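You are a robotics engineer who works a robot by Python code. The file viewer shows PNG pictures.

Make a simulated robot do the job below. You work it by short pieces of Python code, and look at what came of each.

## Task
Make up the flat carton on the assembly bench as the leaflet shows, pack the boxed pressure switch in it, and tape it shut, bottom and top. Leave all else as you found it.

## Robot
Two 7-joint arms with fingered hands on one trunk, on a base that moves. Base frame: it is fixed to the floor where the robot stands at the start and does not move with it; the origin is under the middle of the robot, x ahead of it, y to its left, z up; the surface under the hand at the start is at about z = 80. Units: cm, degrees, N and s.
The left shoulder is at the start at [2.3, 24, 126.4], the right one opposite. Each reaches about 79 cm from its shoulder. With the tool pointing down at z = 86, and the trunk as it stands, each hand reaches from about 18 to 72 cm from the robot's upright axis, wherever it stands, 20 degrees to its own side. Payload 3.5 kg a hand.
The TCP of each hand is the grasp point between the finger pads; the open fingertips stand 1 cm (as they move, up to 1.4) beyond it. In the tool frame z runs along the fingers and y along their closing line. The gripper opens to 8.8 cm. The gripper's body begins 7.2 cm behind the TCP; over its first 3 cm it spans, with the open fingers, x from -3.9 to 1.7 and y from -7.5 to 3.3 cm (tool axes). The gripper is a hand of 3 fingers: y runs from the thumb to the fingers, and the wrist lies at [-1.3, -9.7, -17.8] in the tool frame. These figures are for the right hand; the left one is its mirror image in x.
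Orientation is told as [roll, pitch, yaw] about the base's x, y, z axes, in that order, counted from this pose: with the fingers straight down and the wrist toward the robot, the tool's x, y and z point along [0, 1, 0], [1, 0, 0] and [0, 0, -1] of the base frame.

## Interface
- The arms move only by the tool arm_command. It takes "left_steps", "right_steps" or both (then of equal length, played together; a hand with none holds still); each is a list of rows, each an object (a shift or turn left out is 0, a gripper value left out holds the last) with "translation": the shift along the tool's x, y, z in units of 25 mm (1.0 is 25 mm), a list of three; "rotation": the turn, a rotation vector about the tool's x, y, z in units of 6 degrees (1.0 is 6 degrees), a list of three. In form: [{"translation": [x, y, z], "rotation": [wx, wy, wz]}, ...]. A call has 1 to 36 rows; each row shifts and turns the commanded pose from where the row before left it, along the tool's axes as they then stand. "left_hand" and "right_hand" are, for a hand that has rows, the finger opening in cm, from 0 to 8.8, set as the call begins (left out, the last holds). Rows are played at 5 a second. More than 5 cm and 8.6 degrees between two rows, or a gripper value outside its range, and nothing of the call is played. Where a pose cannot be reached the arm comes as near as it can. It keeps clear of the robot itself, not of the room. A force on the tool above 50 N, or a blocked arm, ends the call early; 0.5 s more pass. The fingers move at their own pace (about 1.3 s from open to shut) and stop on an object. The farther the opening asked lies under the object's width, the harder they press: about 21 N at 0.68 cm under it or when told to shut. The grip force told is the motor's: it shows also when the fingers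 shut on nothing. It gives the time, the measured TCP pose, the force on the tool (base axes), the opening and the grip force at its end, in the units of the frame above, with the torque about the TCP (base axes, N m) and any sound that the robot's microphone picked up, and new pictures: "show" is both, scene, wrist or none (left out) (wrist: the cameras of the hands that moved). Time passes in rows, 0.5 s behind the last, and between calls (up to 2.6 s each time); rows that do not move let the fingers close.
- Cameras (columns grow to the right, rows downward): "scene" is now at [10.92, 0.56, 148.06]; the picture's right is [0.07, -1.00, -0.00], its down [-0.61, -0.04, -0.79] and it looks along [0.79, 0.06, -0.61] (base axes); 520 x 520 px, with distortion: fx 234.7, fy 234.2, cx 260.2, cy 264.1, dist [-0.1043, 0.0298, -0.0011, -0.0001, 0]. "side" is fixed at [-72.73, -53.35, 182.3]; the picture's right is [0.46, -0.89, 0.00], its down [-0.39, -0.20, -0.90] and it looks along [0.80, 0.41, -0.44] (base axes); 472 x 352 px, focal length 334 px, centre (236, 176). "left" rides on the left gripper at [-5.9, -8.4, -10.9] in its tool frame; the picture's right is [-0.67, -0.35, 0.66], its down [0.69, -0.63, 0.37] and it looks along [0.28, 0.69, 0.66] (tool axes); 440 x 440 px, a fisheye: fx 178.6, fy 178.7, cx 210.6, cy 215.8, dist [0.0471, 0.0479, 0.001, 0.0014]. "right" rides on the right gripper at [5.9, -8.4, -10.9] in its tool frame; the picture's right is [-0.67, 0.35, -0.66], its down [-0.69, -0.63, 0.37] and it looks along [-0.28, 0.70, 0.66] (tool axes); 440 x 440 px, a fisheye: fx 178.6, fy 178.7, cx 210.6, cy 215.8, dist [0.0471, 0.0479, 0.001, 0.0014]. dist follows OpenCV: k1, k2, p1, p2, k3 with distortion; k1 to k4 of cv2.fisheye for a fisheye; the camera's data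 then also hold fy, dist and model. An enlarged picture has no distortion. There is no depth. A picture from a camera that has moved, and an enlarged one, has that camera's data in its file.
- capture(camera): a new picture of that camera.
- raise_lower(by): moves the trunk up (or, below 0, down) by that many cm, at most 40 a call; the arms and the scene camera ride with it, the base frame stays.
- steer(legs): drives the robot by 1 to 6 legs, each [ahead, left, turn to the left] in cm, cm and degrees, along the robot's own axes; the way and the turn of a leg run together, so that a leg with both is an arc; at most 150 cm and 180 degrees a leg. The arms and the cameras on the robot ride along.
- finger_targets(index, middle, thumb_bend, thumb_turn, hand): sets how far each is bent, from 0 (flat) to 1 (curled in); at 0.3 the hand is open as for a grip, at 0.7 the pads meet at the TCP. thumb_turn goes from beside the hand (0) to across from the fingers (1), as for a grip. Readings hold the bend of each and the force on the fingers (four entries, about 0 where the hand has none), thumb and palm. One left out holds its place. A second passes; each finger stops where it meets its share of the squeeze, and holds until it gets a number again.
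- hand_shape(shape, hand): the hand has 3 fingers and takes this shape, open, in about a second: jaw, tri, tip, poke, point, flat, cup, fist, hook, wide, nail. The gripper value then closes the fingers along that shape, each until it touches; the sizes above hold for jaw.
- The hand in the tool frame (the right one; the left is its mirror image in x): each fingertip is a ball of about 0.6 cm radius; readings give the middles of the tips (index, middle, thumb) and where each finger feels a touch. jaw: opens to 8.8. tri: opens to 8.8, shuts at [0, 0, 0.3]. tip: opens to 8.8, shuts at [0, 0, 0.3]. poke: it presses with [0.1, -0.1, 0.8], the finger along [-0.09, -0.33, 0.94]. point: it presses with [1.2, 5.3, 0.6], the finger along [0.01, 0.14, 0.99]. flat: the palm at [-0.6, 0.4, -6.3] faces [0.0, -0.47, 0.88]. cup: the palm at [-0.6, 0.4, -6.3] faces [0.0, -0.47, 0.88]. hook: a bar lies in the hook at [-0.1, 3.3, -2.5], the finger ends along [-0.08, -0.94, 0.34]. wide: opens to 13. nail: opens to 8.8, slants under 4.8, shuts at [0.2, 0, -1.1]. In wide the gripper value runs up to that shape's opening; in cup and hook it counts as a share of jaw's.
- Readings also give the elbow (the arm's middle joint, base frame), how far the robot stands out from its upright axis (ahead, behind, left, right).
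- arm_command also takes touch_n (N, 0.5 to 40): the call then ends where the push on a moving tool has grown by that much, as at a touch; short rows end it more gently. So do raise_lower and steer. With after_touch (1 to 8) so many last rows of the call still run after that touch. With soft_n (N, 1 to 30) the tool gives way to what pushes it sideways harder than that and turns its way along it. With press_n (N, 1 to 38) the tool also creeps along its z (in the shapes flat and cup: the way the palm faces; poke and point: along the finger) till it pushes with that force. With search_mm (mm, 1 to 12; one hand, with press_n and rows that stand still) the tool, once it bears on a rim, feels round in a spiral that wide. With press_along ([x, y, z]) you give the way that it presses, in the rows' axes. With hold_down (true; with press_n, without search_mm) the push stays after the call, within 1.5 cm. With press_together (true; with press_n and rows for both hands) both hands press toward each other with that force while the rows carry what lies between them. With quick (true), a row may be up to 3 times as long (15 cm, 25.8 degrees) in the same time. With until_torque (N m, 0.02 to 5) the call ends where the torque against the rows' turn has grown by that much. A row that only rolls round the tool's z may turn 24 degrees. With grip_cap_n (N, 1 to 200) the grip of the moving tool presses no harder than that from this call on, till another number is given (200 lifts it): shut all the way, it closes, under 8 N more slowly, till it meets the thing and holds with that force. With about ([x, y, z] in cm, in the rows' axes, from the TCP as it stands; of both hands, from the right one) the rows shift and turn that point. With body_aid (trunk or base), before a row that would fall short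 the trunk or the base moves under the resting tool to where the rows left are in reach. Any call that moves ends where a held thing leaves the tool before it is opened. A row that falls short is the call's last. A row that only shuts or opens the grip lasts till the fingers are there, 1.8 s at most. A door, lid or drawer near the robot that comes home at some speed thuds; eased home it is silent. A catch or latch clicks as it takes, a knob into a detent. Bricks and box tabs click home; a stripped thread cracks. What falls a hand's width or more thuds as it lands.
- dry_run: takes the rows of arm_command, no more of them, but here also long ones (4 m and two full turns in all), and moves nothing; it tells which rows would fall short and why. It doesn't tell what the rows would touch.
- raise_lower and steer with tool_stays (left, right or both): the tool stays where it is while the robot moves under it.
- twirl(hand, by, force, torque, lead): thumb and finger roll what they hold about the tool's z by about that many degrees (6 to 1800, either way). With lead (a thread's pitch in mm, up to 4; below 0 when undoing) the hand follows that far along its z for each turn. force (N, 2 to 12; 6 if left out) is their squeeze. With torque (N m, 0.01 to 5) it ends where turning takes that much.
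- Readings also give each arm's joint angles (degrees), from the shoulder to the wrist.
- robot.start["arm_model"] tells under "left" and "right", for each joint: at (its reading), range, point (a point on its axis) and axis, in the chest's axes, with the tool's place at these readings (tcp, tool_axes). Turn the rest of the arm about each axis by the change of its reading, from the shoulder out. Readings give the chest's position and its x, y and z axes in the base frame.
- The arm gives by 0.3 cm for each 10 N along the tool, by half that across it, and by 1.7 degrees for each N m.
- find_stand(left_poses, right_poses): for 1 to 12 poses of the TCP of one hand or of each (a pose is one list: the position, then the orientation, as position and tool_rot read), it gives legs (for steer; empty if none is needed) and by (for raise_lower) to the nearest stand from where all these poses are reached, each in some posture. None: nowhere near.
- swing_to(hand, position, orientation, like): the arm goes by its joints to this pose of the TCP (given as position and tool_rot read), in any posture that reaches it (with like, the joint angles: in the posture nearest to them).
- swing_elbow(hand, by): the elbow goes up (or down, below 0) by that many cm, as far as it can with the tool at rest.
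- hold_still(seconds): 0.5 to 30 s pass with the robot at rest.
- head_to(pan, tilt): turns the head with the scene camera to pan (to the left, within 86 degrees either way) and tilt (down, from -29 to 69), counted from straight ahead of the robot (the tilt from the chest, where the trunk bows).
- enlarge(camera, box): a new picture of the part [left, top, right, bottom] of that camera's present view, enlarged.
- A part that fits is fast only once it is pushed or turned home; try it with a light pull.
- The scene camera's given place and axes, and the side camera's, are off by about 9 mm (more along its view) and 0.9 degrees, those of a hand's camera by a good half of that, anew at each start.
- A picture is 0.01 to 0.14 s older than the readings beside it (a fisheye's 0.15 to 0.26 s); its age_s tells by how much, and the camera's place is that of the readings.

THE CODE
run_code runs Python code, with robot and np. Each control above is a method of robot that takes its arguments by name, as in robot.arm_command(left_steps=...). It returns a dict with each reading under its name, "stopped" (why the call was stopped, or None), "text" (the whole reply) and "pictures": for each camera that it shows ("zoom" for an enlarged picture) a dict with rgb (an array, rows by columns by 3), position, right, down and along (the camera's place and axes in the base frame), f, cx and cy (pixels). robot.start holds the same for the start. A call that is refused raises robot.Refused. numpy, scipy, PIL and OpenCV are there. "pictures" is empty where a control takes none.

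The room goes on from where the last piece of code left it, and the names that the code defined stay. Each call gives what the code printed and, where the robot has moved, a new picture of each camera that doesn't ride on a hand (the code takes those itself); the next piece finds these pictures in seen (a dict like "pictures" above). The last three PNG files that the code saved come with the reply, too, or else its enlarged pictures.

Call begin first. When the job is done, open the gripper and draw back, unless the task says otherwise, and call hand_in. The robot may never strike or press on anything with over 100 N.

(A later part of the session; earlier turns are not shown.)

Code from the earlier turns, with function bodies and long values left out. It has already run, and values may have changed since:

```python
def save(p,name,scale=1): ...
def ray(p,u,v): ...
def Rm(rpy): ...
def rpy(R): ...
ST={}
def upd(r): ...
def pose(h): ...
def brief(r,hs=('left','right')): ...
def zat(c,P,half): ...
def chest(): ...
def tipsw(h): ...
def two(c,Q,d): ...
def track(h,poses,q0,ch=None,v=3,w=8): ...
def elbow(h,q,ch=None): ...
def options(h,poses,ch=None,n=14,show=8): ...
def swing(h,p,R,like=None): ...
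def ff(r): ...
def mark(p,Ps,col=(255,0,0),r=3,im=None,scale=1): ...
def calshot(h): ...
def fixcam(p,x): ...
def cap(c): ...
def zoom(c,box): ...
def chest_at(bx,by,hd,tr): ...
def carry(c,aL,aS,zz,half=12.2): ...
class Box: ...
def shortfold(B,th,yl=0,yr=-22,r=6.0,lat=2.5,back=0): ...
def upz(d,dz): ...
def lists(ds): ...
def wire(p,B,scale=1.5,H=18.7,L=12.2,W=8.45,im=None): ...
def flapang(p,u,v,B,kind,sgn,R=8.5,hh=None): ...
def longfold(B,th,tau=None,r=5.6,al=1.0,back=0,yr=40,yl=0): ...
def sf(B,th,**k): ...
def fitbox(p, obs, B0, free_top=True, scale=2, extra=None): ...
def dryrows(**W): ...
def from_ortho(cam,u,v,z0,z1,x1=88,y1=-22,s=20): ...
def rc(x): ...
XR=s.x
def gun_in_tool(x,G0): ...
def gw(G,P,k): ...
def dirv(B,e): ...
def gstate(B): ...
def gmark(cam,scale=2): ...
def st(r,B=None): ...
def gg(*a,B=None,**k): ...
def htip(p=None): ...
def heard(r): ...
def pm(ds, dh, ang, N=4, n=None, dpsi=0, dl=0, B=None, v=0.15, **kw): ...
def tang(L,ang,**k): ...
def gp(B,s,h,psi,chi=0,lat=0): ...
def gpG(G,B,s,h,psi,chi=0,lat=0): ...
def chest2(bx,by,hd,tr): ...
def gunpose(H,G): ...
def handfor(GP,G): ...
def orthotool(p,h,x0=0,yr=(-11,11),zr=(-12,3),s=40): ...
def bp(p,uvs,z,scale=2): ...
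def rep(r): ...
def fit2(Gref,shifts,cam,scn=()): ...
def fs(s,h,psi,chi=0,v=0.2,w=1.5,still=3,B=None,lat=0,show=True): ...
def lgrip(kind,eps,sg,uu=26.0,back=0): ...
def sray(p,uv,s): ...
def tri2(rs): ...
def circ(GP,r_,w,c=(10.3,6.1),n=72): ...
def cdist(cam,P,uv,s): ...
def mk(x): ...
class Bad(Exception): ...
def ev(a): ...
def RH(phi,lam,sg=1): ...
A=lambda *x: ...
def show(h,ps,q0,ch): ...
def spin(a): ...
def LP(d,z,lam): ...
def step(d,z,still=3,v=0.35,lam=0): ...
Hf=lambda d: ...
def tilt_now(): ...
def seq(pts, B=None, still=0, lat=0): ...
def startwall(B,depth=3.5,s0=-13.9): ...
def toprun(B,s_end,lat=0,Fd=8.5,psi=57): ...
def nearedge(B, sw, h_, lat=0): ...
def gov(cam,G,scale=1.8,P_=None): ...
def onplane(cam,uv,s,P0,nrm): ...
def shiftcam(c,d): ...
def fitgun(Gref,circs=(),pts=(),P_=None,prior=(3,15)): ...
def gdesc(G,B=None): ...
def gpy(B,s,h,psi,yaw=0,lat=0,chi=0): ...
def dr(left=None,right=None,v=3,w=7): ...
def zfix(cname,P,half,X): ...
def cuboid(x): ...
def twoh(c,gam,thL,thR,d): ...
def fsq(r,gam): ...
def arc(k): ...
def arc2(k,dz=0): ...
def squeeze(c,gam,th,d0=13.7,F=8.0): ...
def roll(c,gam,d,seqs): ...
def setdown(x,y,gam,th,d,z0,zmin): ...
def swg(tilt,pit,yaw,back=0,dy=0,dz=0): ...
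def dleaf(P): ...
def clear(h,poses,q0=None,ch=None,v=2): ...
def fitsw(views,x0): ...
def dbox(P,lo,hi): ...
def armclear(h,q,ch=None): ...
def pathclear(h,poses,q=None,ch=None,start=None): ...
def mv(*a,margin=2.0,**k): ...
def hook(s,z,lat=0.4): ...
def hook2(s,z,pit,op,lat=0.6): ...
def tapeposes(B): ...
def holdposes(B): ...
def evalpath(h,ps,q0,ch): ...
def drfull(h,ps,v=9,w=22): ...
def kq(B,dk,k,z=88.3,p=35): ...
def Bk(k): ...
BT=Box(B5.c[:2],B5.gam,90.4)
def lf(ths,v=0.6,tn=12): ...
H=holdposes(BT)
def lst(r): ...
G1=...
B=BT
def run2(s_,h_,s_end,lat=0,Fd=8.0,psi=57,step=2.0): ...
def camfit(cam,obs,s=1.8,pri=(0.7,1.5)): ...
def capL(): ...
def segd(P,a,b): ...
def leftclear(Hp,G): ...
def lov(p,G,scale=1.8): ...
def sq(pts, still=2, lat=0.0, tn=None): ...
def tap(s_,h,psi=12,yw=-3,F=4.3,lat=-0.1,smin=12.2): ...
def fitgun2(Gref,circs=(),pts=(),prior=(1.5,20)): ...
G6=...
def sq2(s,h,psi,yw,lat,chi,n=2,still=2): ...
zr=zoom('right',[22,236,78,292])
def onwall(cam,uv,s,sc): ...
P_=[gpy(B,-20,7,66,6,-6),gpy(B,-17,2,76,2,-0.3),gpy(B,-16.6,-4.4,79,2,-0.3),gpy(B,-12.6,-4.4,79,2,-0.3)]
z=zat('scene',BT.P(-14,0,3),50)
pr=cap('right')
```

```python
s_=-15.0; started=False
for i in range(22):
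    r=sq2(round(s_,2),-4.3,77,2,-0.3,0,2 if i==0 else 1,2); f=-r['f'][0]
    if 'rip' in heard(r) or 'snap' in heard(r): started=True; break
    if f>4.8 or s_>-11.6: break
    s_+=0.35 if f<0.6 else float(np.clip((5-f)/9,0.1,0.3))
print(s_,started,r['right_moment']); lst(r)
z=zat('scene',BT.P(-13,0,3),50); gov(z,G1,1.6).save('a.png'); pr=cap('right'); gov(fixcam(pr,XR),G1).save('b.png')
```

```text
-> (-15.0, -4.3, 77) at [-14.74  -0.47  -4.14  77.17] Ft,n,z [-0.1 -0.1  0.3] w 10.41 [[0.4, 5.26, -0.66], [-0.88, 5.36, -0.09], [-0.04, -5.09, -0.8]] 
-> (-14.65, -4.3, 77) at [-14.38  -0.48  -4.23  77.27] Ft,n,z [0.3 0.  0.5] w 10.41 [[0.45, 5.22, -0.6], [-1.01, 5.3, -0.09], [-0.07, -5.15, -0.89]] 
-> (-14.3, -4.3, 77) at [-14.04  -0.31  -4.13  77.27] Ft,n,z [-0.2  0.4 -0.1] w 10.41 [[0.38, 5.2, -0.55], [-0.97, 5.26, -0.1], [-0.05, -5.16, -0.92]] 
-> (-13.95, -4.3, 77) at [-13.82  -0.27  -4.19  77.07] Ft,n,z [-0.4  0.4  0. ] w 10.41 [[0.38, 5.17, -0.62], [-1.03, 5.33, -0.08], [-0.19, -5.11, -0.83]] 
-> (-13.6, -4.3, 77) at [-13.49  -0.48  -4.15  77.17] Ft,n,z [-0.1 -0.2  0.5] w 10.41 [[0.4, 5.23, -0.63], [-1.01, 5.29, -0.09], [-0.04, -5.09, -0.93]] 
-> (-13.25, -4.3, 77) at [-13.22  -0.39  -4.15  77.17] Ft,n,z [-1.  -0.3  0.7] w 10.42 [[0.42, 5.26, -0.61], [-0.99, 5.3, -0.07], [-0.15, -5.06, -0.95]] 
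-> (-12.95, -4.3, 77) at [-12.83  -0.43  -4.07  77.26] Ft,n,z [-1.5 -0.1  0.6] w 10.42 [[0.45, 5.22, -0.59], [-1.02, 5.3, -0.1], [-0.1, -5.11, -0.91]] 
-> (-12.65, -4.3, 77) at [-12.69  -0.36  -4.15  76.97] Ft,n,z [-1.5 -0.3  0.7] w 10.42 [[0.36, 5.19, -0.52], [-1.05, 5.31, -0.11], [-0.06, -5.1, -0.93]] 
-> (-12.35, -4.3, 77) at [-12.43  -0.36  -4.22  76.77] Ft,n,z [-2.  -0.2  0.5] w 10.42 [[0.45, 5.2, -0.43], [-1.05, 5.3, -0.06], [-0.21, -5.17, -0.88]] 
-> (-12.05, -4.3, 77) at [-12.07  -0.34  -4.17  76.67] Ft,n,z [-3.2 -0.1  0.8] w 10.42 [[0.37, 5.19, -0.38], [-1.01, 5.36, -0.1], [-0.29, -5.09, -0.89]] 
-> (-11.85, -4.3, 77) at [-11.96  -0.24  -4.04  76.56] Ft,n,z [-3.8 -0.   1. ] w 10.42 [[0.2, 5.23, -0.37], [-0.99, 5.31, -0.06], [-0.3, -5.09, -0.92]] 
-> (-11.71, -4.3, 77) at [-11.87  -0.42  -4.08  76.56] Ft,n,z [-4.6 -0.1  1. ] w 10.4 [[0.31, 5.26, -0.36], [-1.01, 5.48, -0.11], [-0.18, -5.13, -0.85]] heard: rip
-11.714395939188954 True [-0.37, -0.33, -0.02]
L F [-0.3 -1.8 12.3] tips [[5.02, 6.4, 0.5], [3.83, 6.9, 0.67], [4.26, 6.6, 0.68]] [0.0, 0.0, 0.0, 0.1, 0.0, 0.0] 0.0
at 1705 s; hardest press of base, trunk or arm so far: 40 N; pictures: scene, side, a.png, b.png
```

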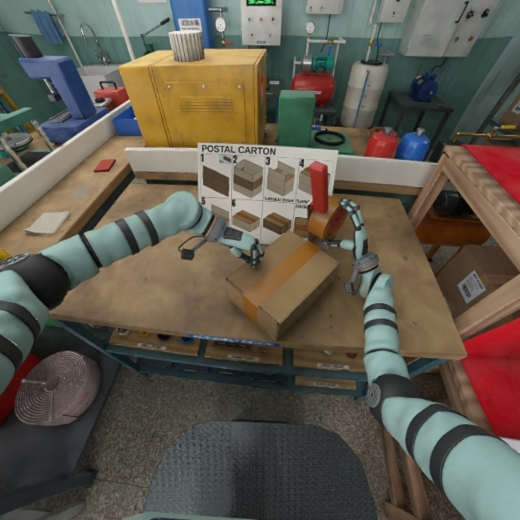

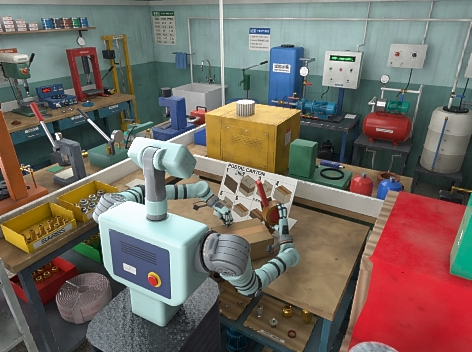

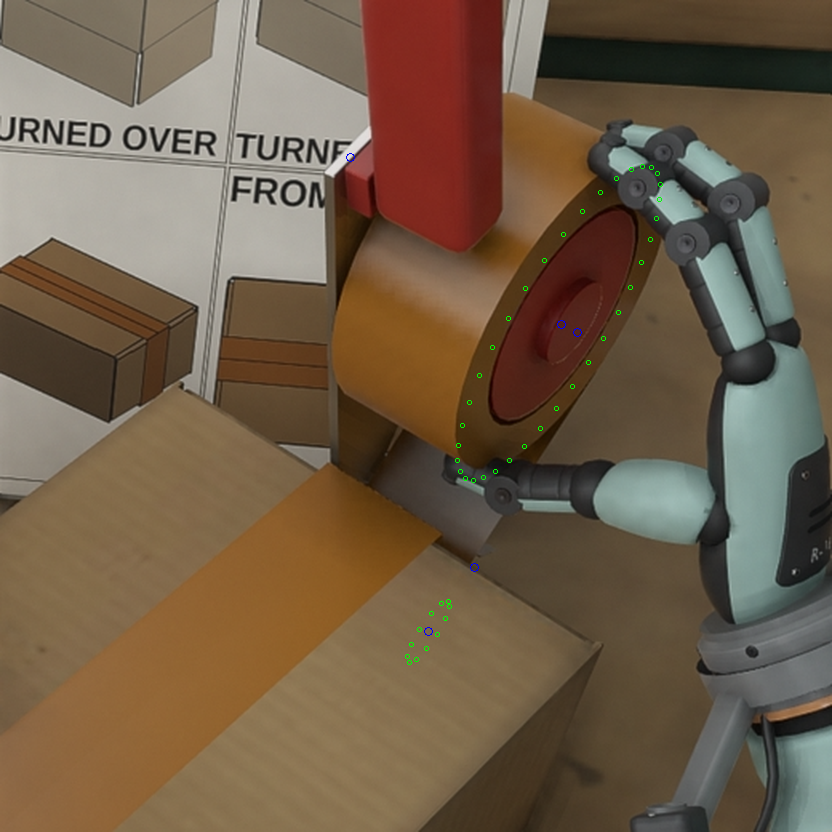

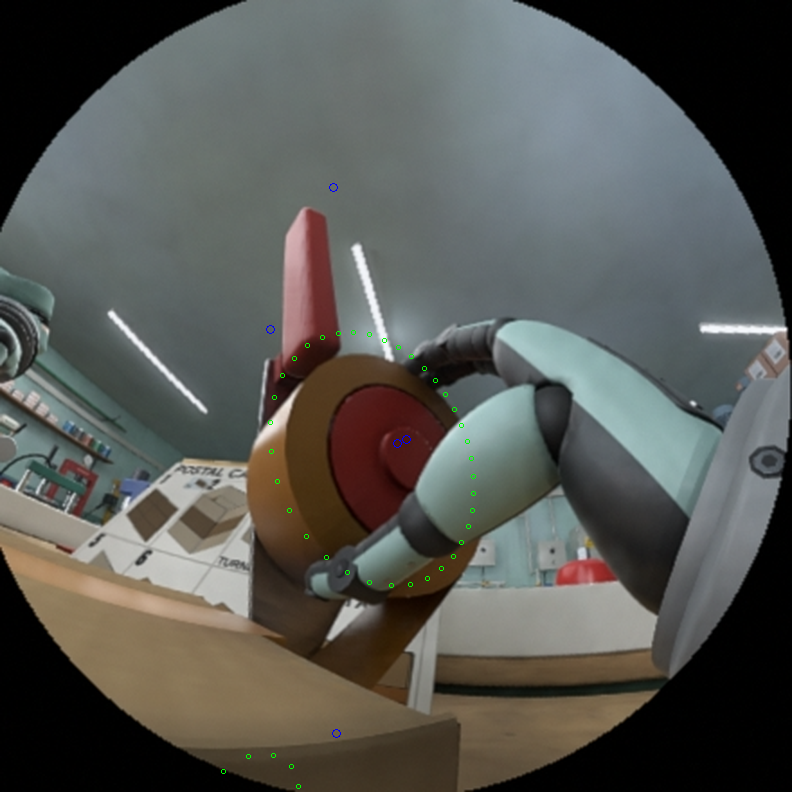

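```python
r=sq2(-11.78,-4.8,81,2,-0.3,0,3,2)
print(armclear('right',ST['right_joint angles']))
r=sq2(-11.78,-4.0,78,2,-0.3,0,2,2)
r=sq2(-11.75,-3.0,75,2,-0.3,0,2,2)
r=sq2(-14.2,-2.6,74,2,-0.3,0,3,2)
z=zat('scene',BT.P(-13,0,3),50); gov(z,G1,1.6).save('a.png'); pr=cap('right'); gov(fixcam(pr,XR),G1).save('b.png')
```

```text
-> (-11.78, -4.8, 81) at [-11.8   -0.21  -4.61  80.16] Ft,n,z [-4.5  0.2  0. ] w 10.4 [[0.21, 5.23, -0.31], [-1.05, 5.36, -0.12], [-0.13, -5.1, -0.88]] heard: snap, rip
(np.float64(1.907059053808723), 'bench')
-> (-11.78, -4.0, 78) at [-11.93  -0.39  -3.87  77.38] Ft,n,z [-4.2  0.   0. ] w 10.37 [[0.17, 5.25, -0.32], [-0.99, 5.29, -0.03], [-0.08, -5.04, -0.88]] heard: snap, rip
-> (-11.75, -3.0, 75) at [-11.81  -0.28  -2.98  74.56] Ft,n,z [-4.2  0.1  0. ] w 10.37 [[0.22, 5.15, -0.29], [-1.01, 5.29, -0.14], [-0.11, -5.11, -0.89]] 
-> (-14.2, -2.6, 74) at [-14.06  -0.36  -2.44  74.35] Ft,n,z [-0.1  0.4  0.1] w 10.33 [[0.29, 5.18, -0.21], [-0.97, 5.26, 0.0], [0.1, -5.05, -0.95]]
at 1709 s; hardest press of base, trunk or arm so far: 40 N; pictures: scene, side, a.png, b.png
```

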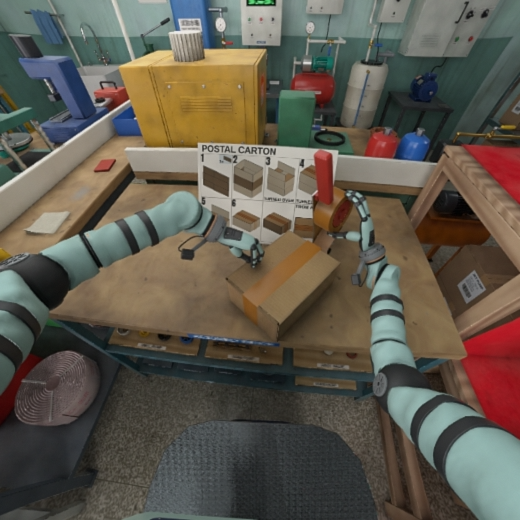

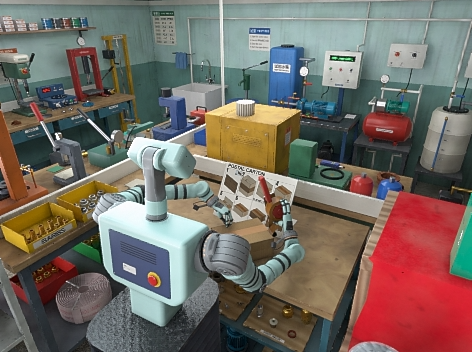

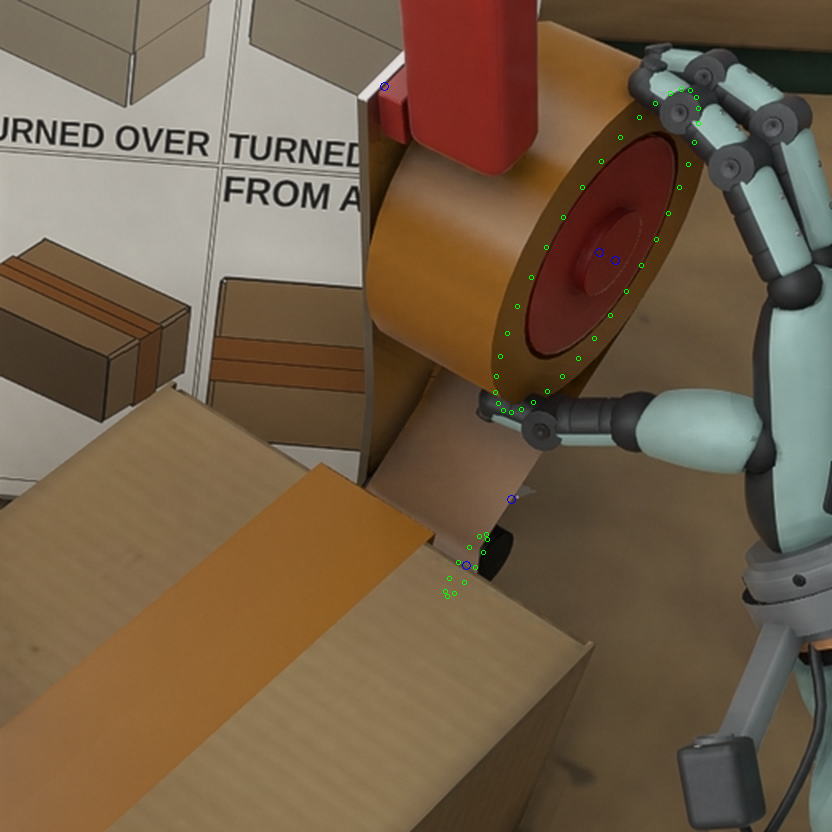

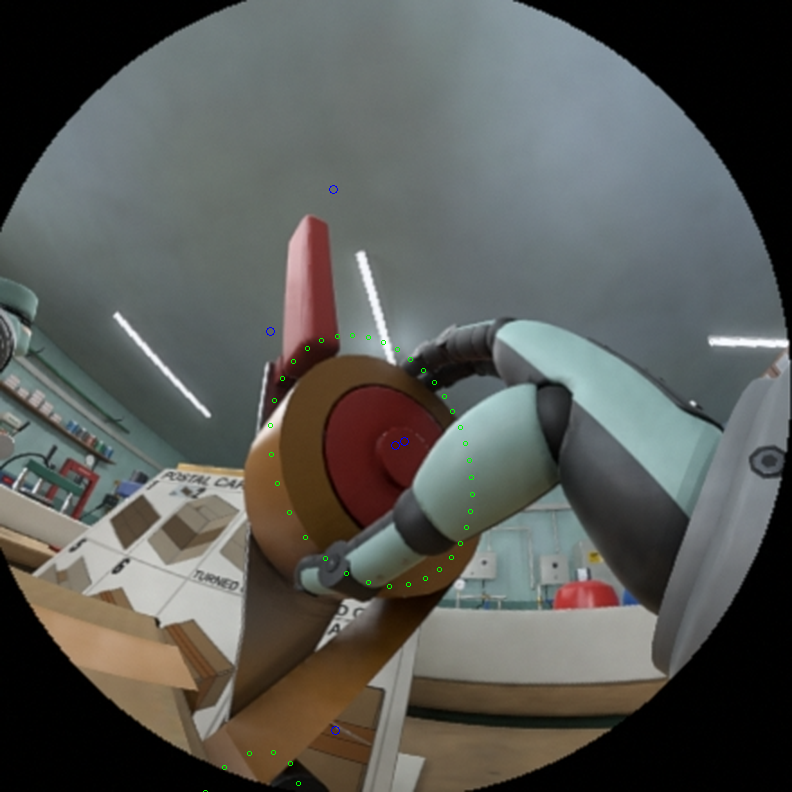

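```python
for p in [(-15.2,-1.5,72),(-16.0,0,70),(-16.6,1.5,68),(-17.2,3,66)]:
    r=sq2(*p,2,-0.3,0,2,2)
    if abs(r['f'][0])>2 or abs(r['f'][1])>2: break
z=zat('scene',BT.P(-16,0,10),55); pr=cap('right'); prx=fixcam(pr,XR); gov(z,G1,1.6).save('a.png'); gov(prx,G1).save('b.png')
zr=zoom('right',[190,160,280,250]); save(zr,'c.png',1.6)
```

```text
-> (-15.2, -1.5, 72) at [-15.11  -0.43  -1.25  72.14] Ft,n,z [ 0.1 -0.4  0.2] w 10.33 [[0.36, 5.18, -0.21], [-1.02, 5.31, -0.01], [-0.11, -5.17, -1.02]] 
-> (-16.0, 0, 70) at [-15.93  -0.41   0.22  70.1 ] Ft,n,z [-0.   0.1  0.3] w 10.33 [[0.37, 5.21, -0.22], [-1.03, 5.35, -0.07], [-0.1, -5.18, -0.97]] 
-> (-16.6, 1.5, 68) at [-16.55  -0.3    1.61  67.88] Ft,n,z [-0.1  0.2  0.6] w 10.33 [[0.38, 5.18, -0.18], [-0.87, 5.32, 0.09], [-0.14, -5.11, -1.05]] 
-> (-17.2, 3, 66) at [-17.13  -0.3    3.24  66.  ] Ft,n,z [-0.1  0.1  0.3] w 10.33 [[0.42, 5.17, -0.18], [-0.9, 5.36, -0.03], [-0.13, -5.12, -0.96]]
at 1713 s; hardest press of base, trunk or arm so far: 40 N; pictures: scene, side, a.png, b.png, c.png
```

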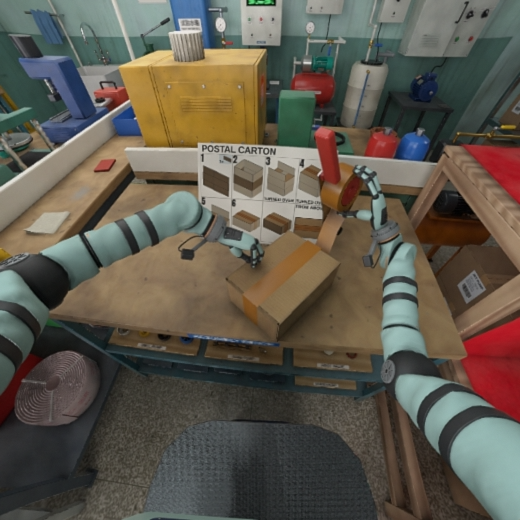

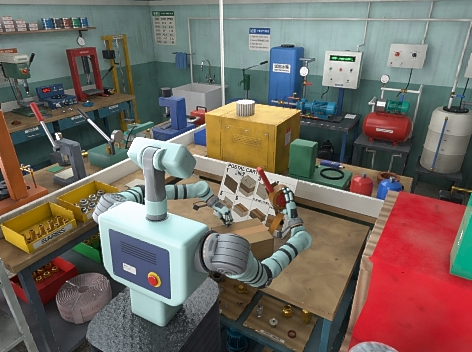

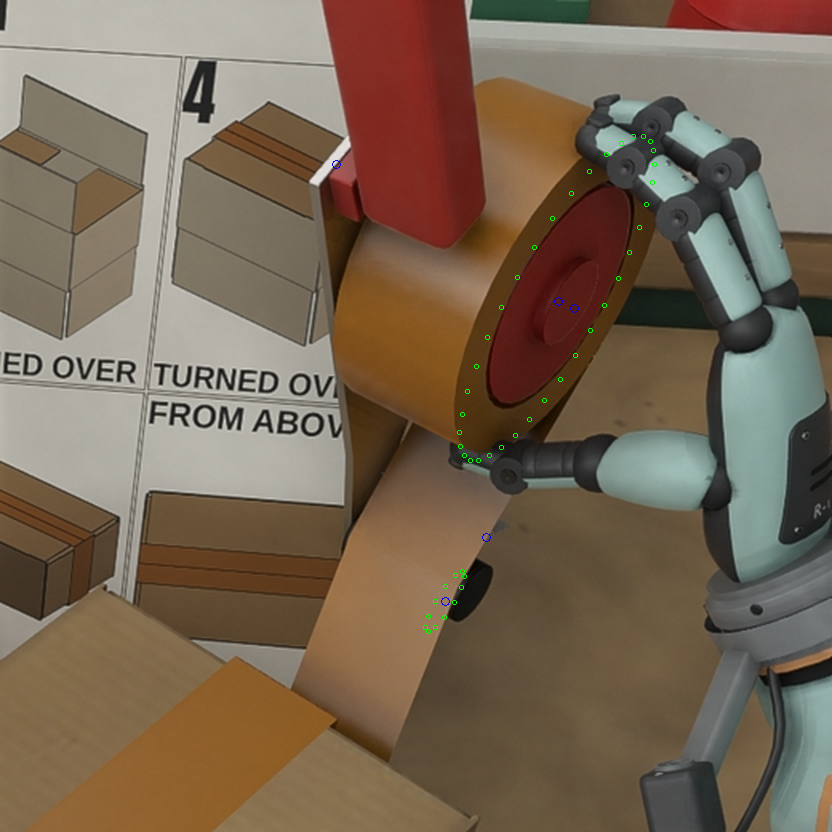

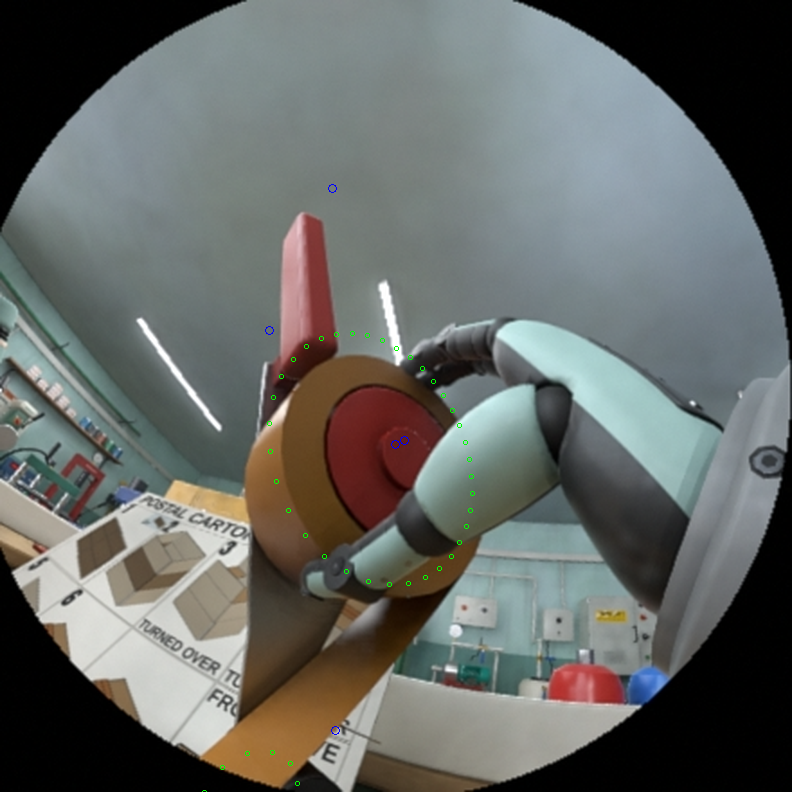

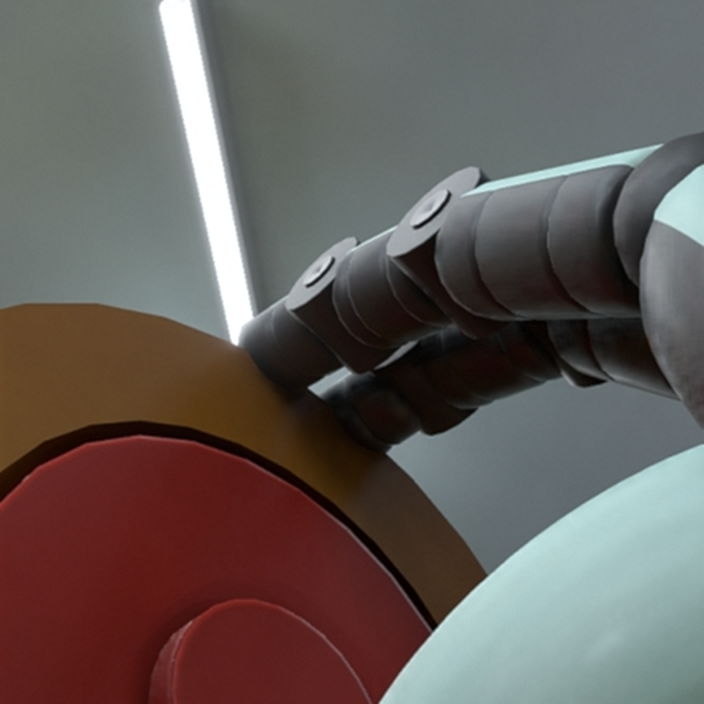

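```python
G7=fitgun2(G1,circs=[(z,np.array([(455,425),(462,365),(490,295),(530,225),(570,172),(462,452),(520,445),(600,345),(640,262),(654,215)]),1.6,3,-2.45),
  (prx,np.array([(283,470),(287,410),(312,370),(355,354),(395,361),(300,530),(420,596),(470,565)]),1.8,6,-2.45)],
  pts=[(z,'roller',(469,591),1.6,2),(z,'knob',(572,302),1.6,3),(z,'btip',(508,526),1.6,4),(z,'plate',(313,184),1.6,4),(prx,'hend',(306,216),1.8,12)],prior=(1.5,10))
gdesc(G7); GT=G7
GPx=gunpose((np.zeros(3),np.eye(3)),G7); C=circ(GPx,5.35,-2.45,n=360)
for nm,tp in zip(('index','middle','thumb'),ST['right_fingertips']):
    i=np.argmin(np.linalg.norm(C[:,:2]-np.array(tp[:2]),axis=1)); print(nm,tp,'rim',np.round(C[i],2))
gov(z,G7,1.6).save('a.png')
```

```text
dx [-1.72 -0.21 -0.4  -2.95 -4.41 -4.47] res [ 0.4  0.1  0.1  0.1  0.8  0.7  2.2  1.   0.3  0.1  0.9  1.   0.6  0.2  0.3  0.   0.3  0.9  1.   0.4  0.6  1.2  0.8  0.5 -0.2 -1.4  0.2 -0.8 -1.7
 -1.7]
roller [-18.83  -0.55   2.8 ] ends [-18.72  -3.2    2.92] [-18.94   2.09   2.68] psi 61.5 w(t,n,z) [-0.04  1.   -0.04] roll in tool [-1.03 -0.34  1.51] w in tool [-0.13 -0.07  0.99]
index [0.59, 5.51, -0.25] rim [ 0.44  5.02 -0.41]
middle [-0.99, 5.61, -0.06] rim [-0.94  5.16 -0.58]
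thumb [-0.07, -5.65, -0.22] rim [-0.12 -5.48 -1.21]
at 1713 s; hardest press of base, trunk or arm so far: 40 N; pictures: a.png
```

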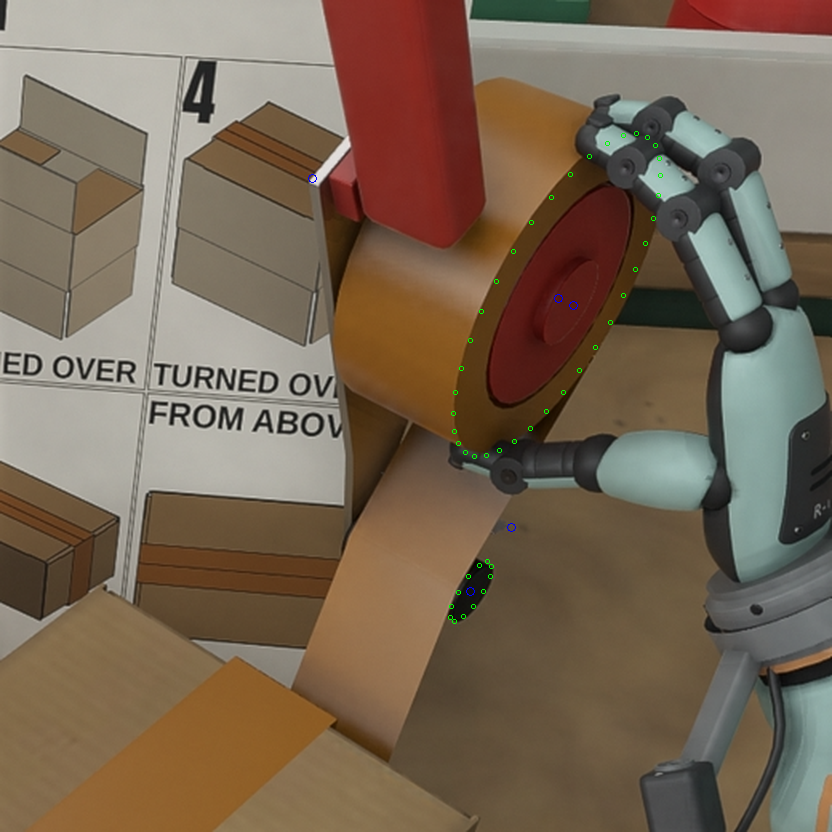

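```python
r=sq2(-14.5,2.6,57,-1,-0.2,0,4,0)
r=sq2(-10.8,2.2,54,0,-0.1,0,4,1)
h_=1.6
for i in range(8):
    r=sq2(-10.8,round(h_,2),54,0,-0.1,0,1,2); f=r['f'][1]
    if f>2.5: break
    h_-=0.2 if f<1 else 0.1
GP=gunpose(pose('right'),GT); u_,v_,w_=GP[1].T
for eps in (25,40,10):
    Lg=lgrip('w',eps,-1,uu=25.3); Lg=(Lg[0]+0.45*v_,Lg[1]); Lb=(Lg[0]-7*Lg[1][:,2],Lg[1])
    print(eps,np.round(Lg[0],1),np.round(rpy(Lg[1]))); options('left',[Lb,Lg],show=3)
print(np.round(ST['left_joint angles']))
z=zat('scene',BT.P(-7,0,12),70); gov(z,GT,1.6).save('a.png')
```

```text
-> (-14.5, 2.6, 57) at [-14.47  -0.1    2.7   57.06] Ft,n,z [-0.1 -0.2  0.4] w 10.33 [[0.3, 5.26, -0.14], [-0.81, 5.27, -0.06], [-0.08, -5.15, -0.81]] 
-> (-10.8, 2.2, 54) at [-10.64  -0.12   2.33  54.22] Ft,n,z [-0.3  0.1 -0.1] w 10.33 [[0.26, 5.18, -0.25], [-0.91, 5.33, -0.01], [-0.13, -5.14, -0.9]] 
-> (-10.8, 1.6, 54) at [-10.84  -0.06   1.83  54.26] Ft,n,z [-0.1 -0.1 -0.3] w 10.33 [[0.36, 5.23, -0.15], [-0.93, 5.37, -0.03], [-0.07, -5.08, -0.92]] 
-> (-10.8, 1.4, 54) at [-10.6   -0.17   1.44  54.25] Ft,n,z [-0.  -0.2  0.6] w 10.33 [[0.35, 5.1, -0.2], [-0.92, 5.32, 0.01], [-0.15, -5.1, -0.9]] 
-> (-10.8, 1.2, 54) at [-10.62  -0.12   1.45  54.26] Ft,n,z [ 0.1 -0.1  0.4] w 10.33 [[0.21, 5.21, -0.19], [-0.94, 5.33, 0.07], [-0.13, -5.14, -0.84]] 
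-> (-10.8, 1.0, 54) at [-10.66  -0.07   1.1   54.28] Ft,n,z [ 0.1 -0.2  0.2] w 10.29 [[0.24, 5.27, -0.21], [-0.89, 5.42, -0.04], [0.02, -5.11, -0.84]] 
-> (-10.8, 0.8, 54) at [-10.63  -0.13   0.97  54.15] Ft,n,z [-0.  -0.6  4. ] w 10.29 [[0.38, 5.24, -0.25], [-0.91, 5.36, -0.07], [0.07, -4.95, -0.74]] heard: snap, rip
25 [ 38.8   3.8 114. ] [  61.   -0. -133.]
0.02 margin 29 [ 57.  29. -13. 115. 113. -92. -55.] -> [ 58.  20. -16. 103. 106. -90. -65.] elb [ 20.  41. 105.] [ 20.  36. 104.]
0.0 margin 29 [  60.   39.  -21.  115. -110.   78.   76.] -> [  62.   32.  -28.  103. -112.   74.   69.] elb [ 20.  44. 108.] [ 21.  41. 108.]
0.0 margin 29 [ 69.  54. -38. 115. -91.  56.  80.] -> [ 71.  44. -44. 103. -93.  55.  74.] elb [ 19.  49. 115.] [ 22.  45. 114.]
40 [ 38.8   3.8 114. ] [  76.   -0. -133.]
0.01 margin 23 [ 44.  20.  -7. 121. 105. -87. -72.] -> [ 48.  13. -10. 107.  99. -85. -82.] elb [15. 39. 98.] [17. 34. 99.]
0.0 margin 23 [  46.   31.  -14.  121. -115.   72.   64.] -> [  51.   25.  -20.  108. -116.   68.   58.] elb [ 16.  43. 101.] [ 18.  39. 102.]
0.0 margin 22 [ 54.  51. -31. 122. -96.  46.  72.] -> [ 60.  41. -37. 108. -96.  45.  65.] elb [ 16.  50. 109.] [ 20.  45. 108.]
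10 [ 38.8   3.8 114. ] [  46.   -0. -133.]
0.0 margin 40 [  74.   41.  -30.  104. -104.   87.   80.] -> [  73.   34.  -35.   95. -107.   82.   74.] elb [ 23.  43. 115.] [ 23.  40. 113.]
0.02 margin 40 [  70.   31.  -20.  103.  124. -101.  -42.] -> [ 67.  23. -22.  94. 115. -99. -52.] elb [ 23.  40. 112.] [ 23.  36. 109.]
0.0 margin 40 [ 81.  50. -43. 104. -89.  72.  82.] -> [ 80.  42. -48.  95. -91.  68.  76.] elb [ 22.  46. 120.] [ 23.  42. 118.]
[ 66.  40. -62.  73. 140. -64. -54.]
at 1720 s; hardest press of base, trunk or arm so far: 40 N; pictures: scene, side, a.png
```

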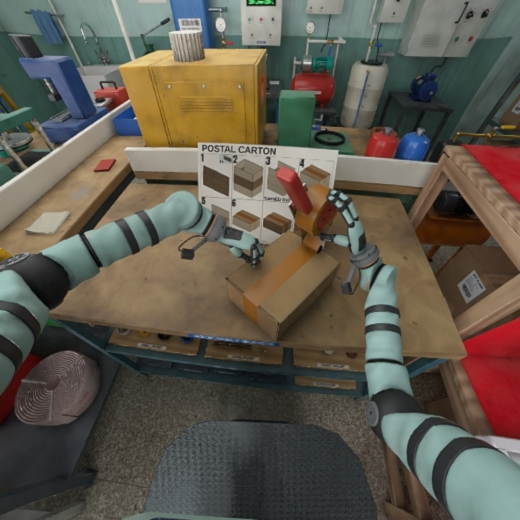

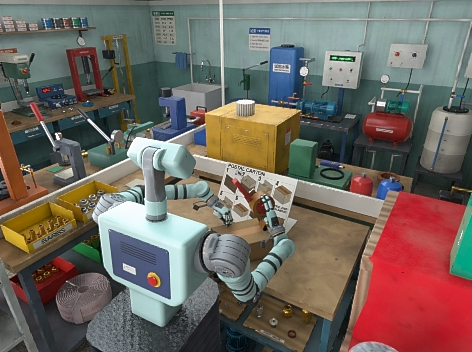

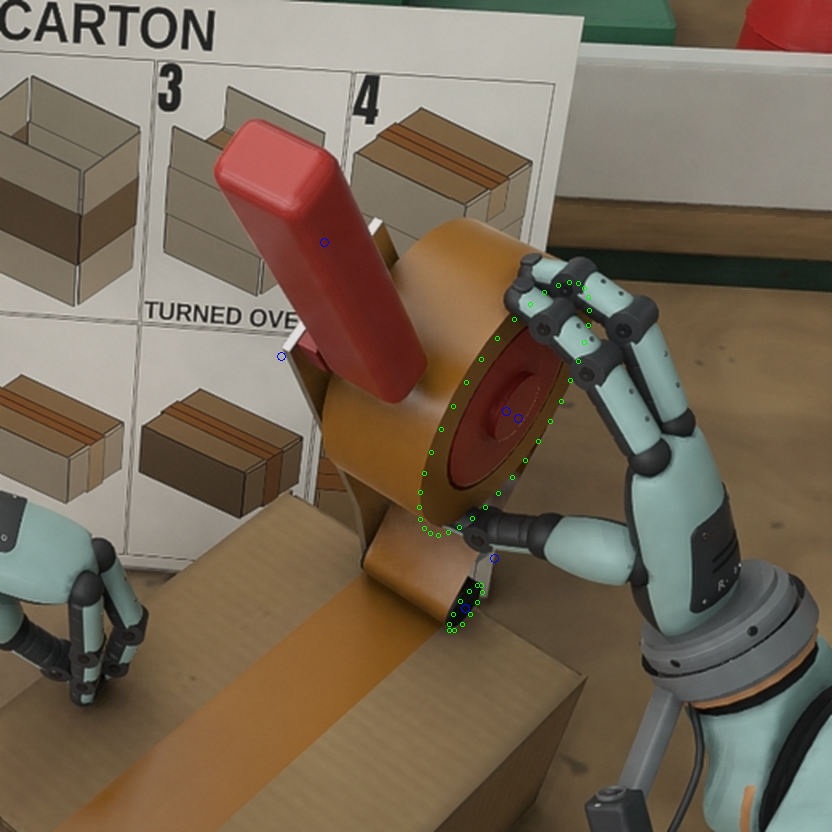

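```python
Lg=lgrip('w',25,-1,uu=25.3); Lg=(Lg[0]+0.45*v_,Lg[1]); Lb=(Lg[0]-11*Lg[1][:,2],Lg[1])
print(np.round(B.loc(Lg[0]),1),np.round(B.loc(Lb[0]),1),np.round(B.loc(gw(GT,pose('right'),[29.5,3.6,0])),1))
PL=[(B.P(5,7.5,4),H[1][1]),(B.P(10,11,14),Rm([20,-10,-110])),(B.P(13,8,25),Rm([45,-3,-127])),Lb]
print(pathclear('left',PL),drfull('left',PL))
r=mv(left=PL[0],v=1.2)
r=mv(left=PL[1:],v=2.5,w=6,left_hand=7.5,still=2); brief(r); st(r)
z=zat('scene',Lg[0]-3*Lg[1][:,2],60); pl=cap('left')
hp=[gw(GT,pose('right'),[u,3.65+a,b]) for u in(20,25.3,29) for a in(-1.5,1.5) for b in(-1.6,1.6)]
im=mark(z,hp,scale=1.6,r=3,col=(0,255,0)); im=mark(z,tipsw('left'),scale=1.6,r=4,col=(0,0,255),im=im); im.save('a.png')
im=mark(pl,hp,scale=1.8,r=3,col=(0,255,0)); im.save('b.png')
```

```text
[ 1.2 -0.2 23.6] [10.8 -0.2 29. ] [ 3.7 -0.2 27. ]
((18.3, 'bench', array([ 21.,  44., 110.])), array([ 71.24,  62.84, -38.75, 121.15, 124.8 , -51.96, -70.82])) (7, 'every row is in reach')
L [ 31.73  10.26 119.48] [  60.6   -0.3 -132.6] F [ 0.4 -0.7 -0.1] M [-0.04 -0.02  0.  ] w 7.47 g 0.1 elb [ 17.  52. 119.]
R [ 45.2   -4.04 103.51] [-173.8  -86.  -131.3] F [ 0.  -0.3  1.8] M [-0.15 -0.06  0.02] w 10.46 g 20.4 elb [  7. -15.  92.]
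  > right_touch: [[0.38, 5.37, -0.3], [-0.89, 5.53, -0.16], [-0.04, -5.01, -0.81]]
gun [-10.67   0.11   0.96  54.  ] F t,n,z [-0.2  -0.22  6.1 ] M [ 0.07 -0.15  0.02] L [-0.77 -0.24 -0.1 ] touch [[0.38, 5.37, -0.3], [-0.89, 5.53, -0.16], [-0.04, -5.01, -0.81]] elb [  7. -15.  92.]
at 1725 s; hardest press of base, trunk or arm so far: 40 N; pictures: scene, side, a.png, b.png
```

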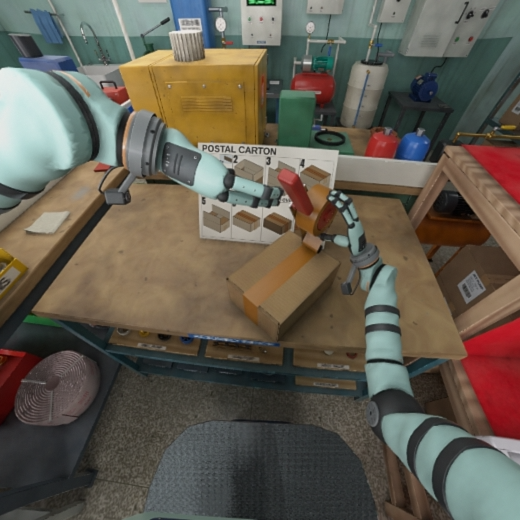

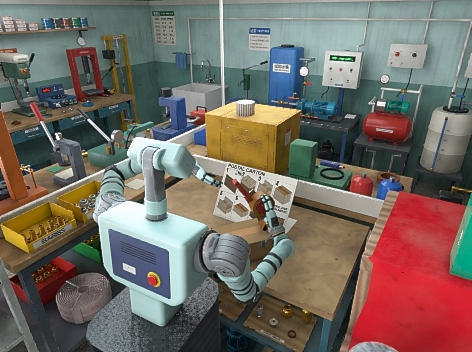

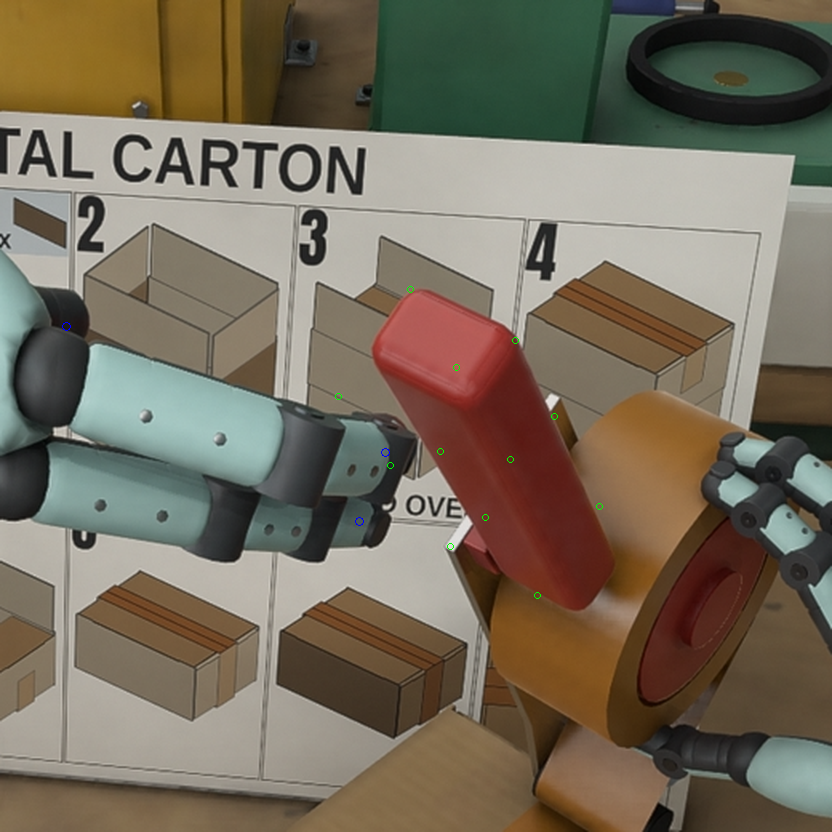

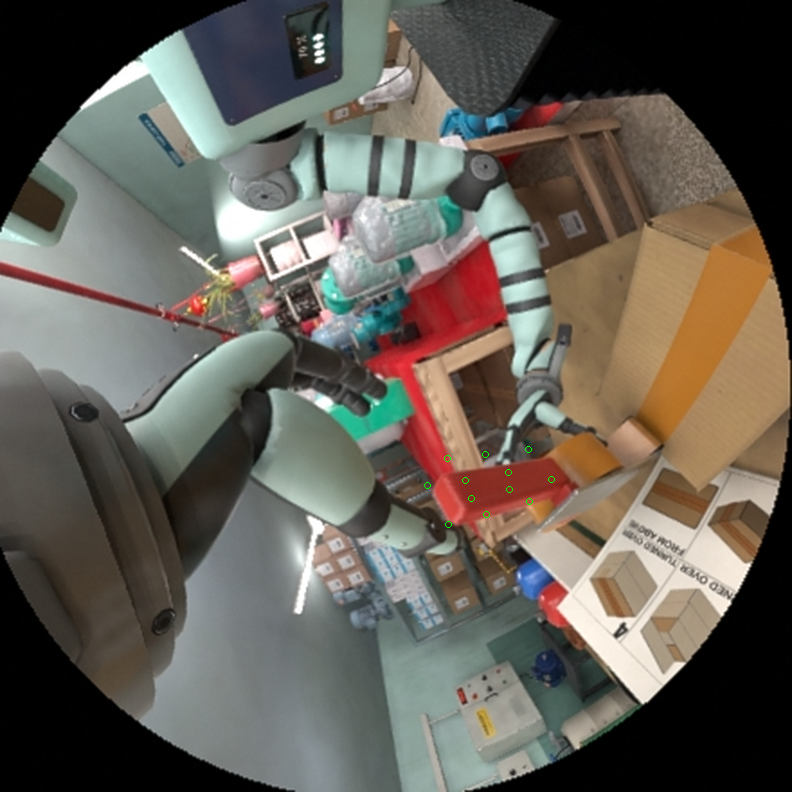

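```python
def tri(c1,uv1,s1,c2,uv2,s2):
    o1,d1=ray(c1,(uv1[0]+.5)/s1-.5,(uv1[1]+.5)/s1-.5); o2,d2=ray(c2,(uv2[0]+.5)/s2-.5,(uv2[1]+.5)/s2-.5)
    k=np.linalg.lstsq(np.c_[d1,-d2],o2-o1,rcond=None)[0]; a=o1+k[0]*d1; b=o2+k[1]*d2; return (a+b)/2,np.linalg.norm(a-b)
E,e=tri(z,(445,342),1.6,pl,(447,497),1.8); GP=gunpose(pose('right'),GT)
print(np.round(B.loc(E),2),e,'gun frame',np.round(GP[1].T@(E-GP[0]),2))
for nm,uv,uv2 in (('idx',(380,527),(383,392)),):
    T_,e=tri(z,uv,1.6,pl,uv2,1.8); print(nm,np.round(B.loc(T_),2),e,np.round([B.loc(x) for x in tipsw('left')],2))
```

```text
[ 2.65  0.06 26.78] 0.22265144346343516 gun frame [28.72  4.4   0.06]
idx [10.03 -4.4  27.86] 0.015030448474573006 [[10.8  -4.52 28.47]
 [10.18 -4.53 29.71]
 [10.63  4.19 28.91]]
at 1725 s; hardest press of base, trunk or arm so far: 40 N; pictures: none, as the robot has not moved
```

```python
u_,v_,w_=GP[1].T
Lg=lgrip('w',25,-1,uu=25.3); Lg=(Lg[0]+0.9*v_,Lg[1]); Lb=(Lg[0]-8*Lg[1][:,2],Lg[1])
r=mv(left=[Lb,Lg],v=1.0,touch_n=2.5,still=2); brief(r); st(r)
z=zat('scene',Lg[0]-1*Lg[1][:,2],60); pl=cap('left'); im=mark(z,tipsw('left'),scale=1.6,r=4,col=(0,0,255)); im.save('a.png'); save(pl,'b.png',1.8)
```

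```text
L [ 39.22   3.65 114.18] [  61.3    0.2 -132.7] F [ 0.7 -0.6 -0.5] M [0.01 0.02 0.  ] w 7.47 g 0.0 elb [ 22.  45. 115.]
R [ 45.2   -4.06 103.54] [-172.5  -85.8 -132.7] F [ 0.3 -1.   2.3] M [-0.12 -0.15 -0.03] w 10.44 g 21.3 elb [  7. -15.  92.]
  > right_touch: [[0.43, 5.27, -0.38], [-0.94, 5.35, -0.1], [0.04, -5.03, -0.83]]
gun [-10.7    0.13   1.    53.91] F t,n,z [-0.9  -0.53  6.6 ] M [-0.01 -0.19 -0.03] L [-0.92  0.03 -0.5 ] touch [[0.43, 5.27, -0.38], [-0.94, 5.35, -0.1], [0.04, -5.03, -0.83]] elb [  7. -15.  92.]
at 1730 s; hardest press of base, trunk or arm so far: 40 N; pictures: scene, side, a.png, b.png
```

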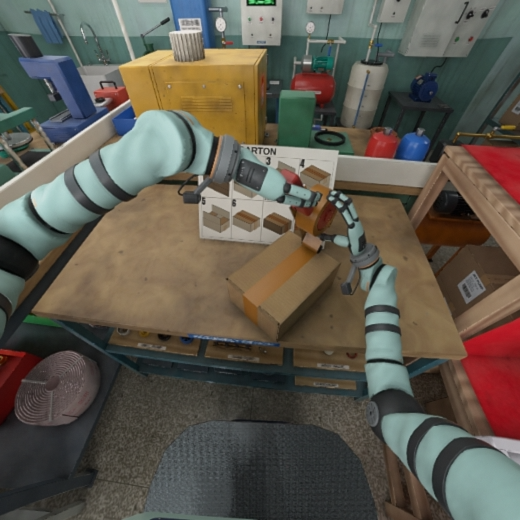

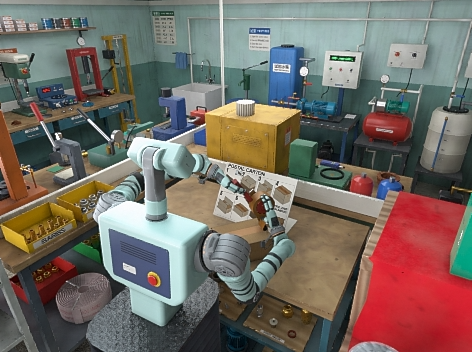

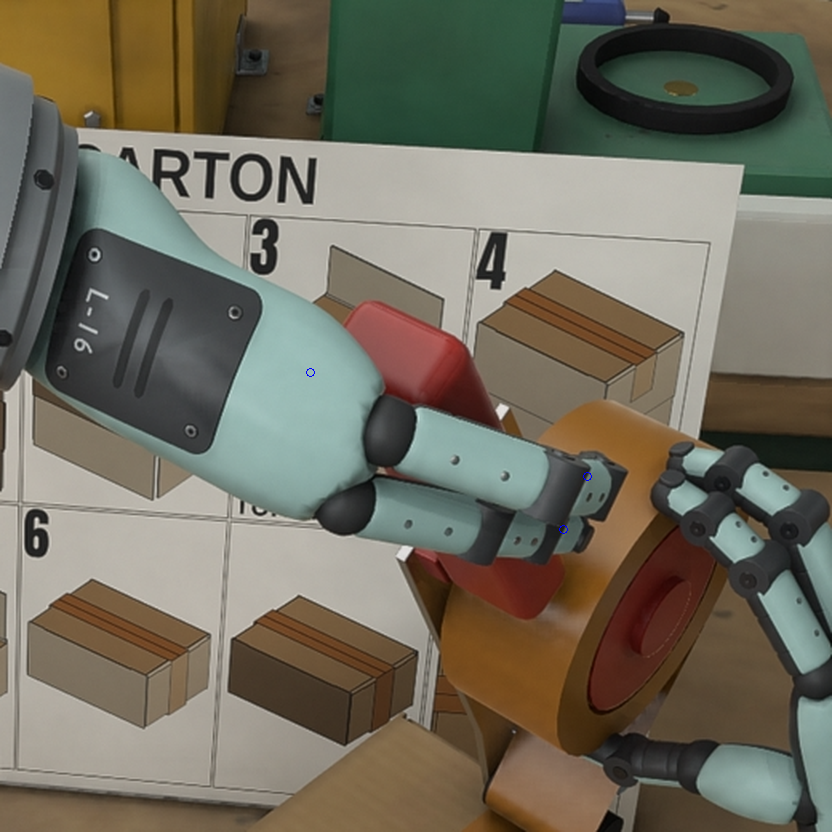

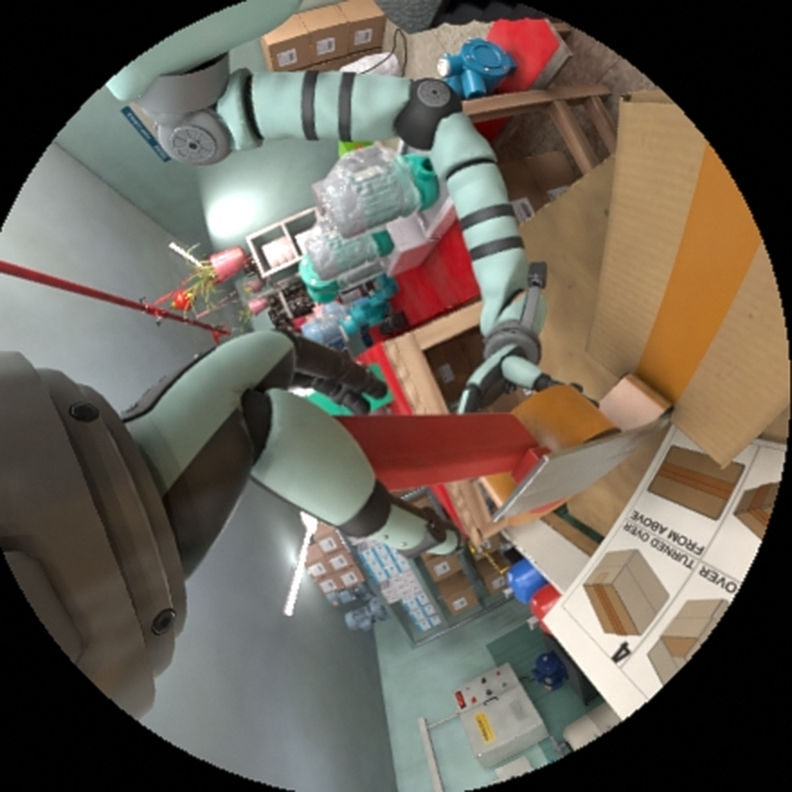

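```python
def lrep(r): print('L w',r['left_gripper_width'],r['left_finger forces'],'tips',r['left_fingertips'],'touch',r.get('left_touch'),'F',r['left_force'],r['stopped'])
r=upd(robot.arm_command(left_steps=[{}]*4,left_hand=4.2)); lrep(r); st(r)
r=upd(robot.arm_command(left_steps=[{}]*8,left_hand=0,grip_cap_n=6)); lrep(r); st(r)
pl=cap('left'); save(pl,'b.png',1.8)
z=zat('scene',Lg[0]-1*Lg[1][:,2],60); im=mark(z,tipsw('left'),scale=1.6,r=4,col=(0,0,255)); im.save('a.png')
```

```text
L w 4.22 [0.1, 0.0, 0.0, 0.0, 0.1, 0.0] tips [[-0.49, 2.68, 0.28], [0.89, 2.72, 0.24], [0.02, -2.76, 0.21]] touch None F [-0.6, 0.6, 0.2] None
gun [-10.69   0.06   0.99  53.99] F t,n,z [-0.48 -0.51  7.4 ] M [-0.01 -0.14 -0.01] L [0.85 0.03 0.2 ] touch [[0.24, 5.27, -0.27], [-0.88, 5.4, -0.06], [-0.01, -5.01, -0.84]] elb [  7. -15.  92.]
L w 2.8 [3.3, 2.5, 0.1, 0.0, 5.6, 0.0] tips [[-0.55, 1.97, 0.37], [0.84, 2.01, 0.39], [0.01, -2.2, 0.33]] touch [[-0.5, 1.62, 0.33], [0.91, 1.57, 0.41], [-0.01, -1.75, 0.35]] F [-1.0, -0.5, 0.8] None
gun [-10.67   0.14   0.99  54.01] F t,n,z [0.48 0.37 6.7 ] M [-0.   -0.12 -0.03] L [ 0.4  -1.05  0.8 ] touch [[0.25, 5.29, -0.23], [-0.9, 5.39, -0.11], [-0.15, -5.03, -0.86]] elb [  7. -15.  92.]
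at 1734 s; hardest press of base, trunk or arm so far: 40 N; pictures: scene, side, b.png, a.png
```

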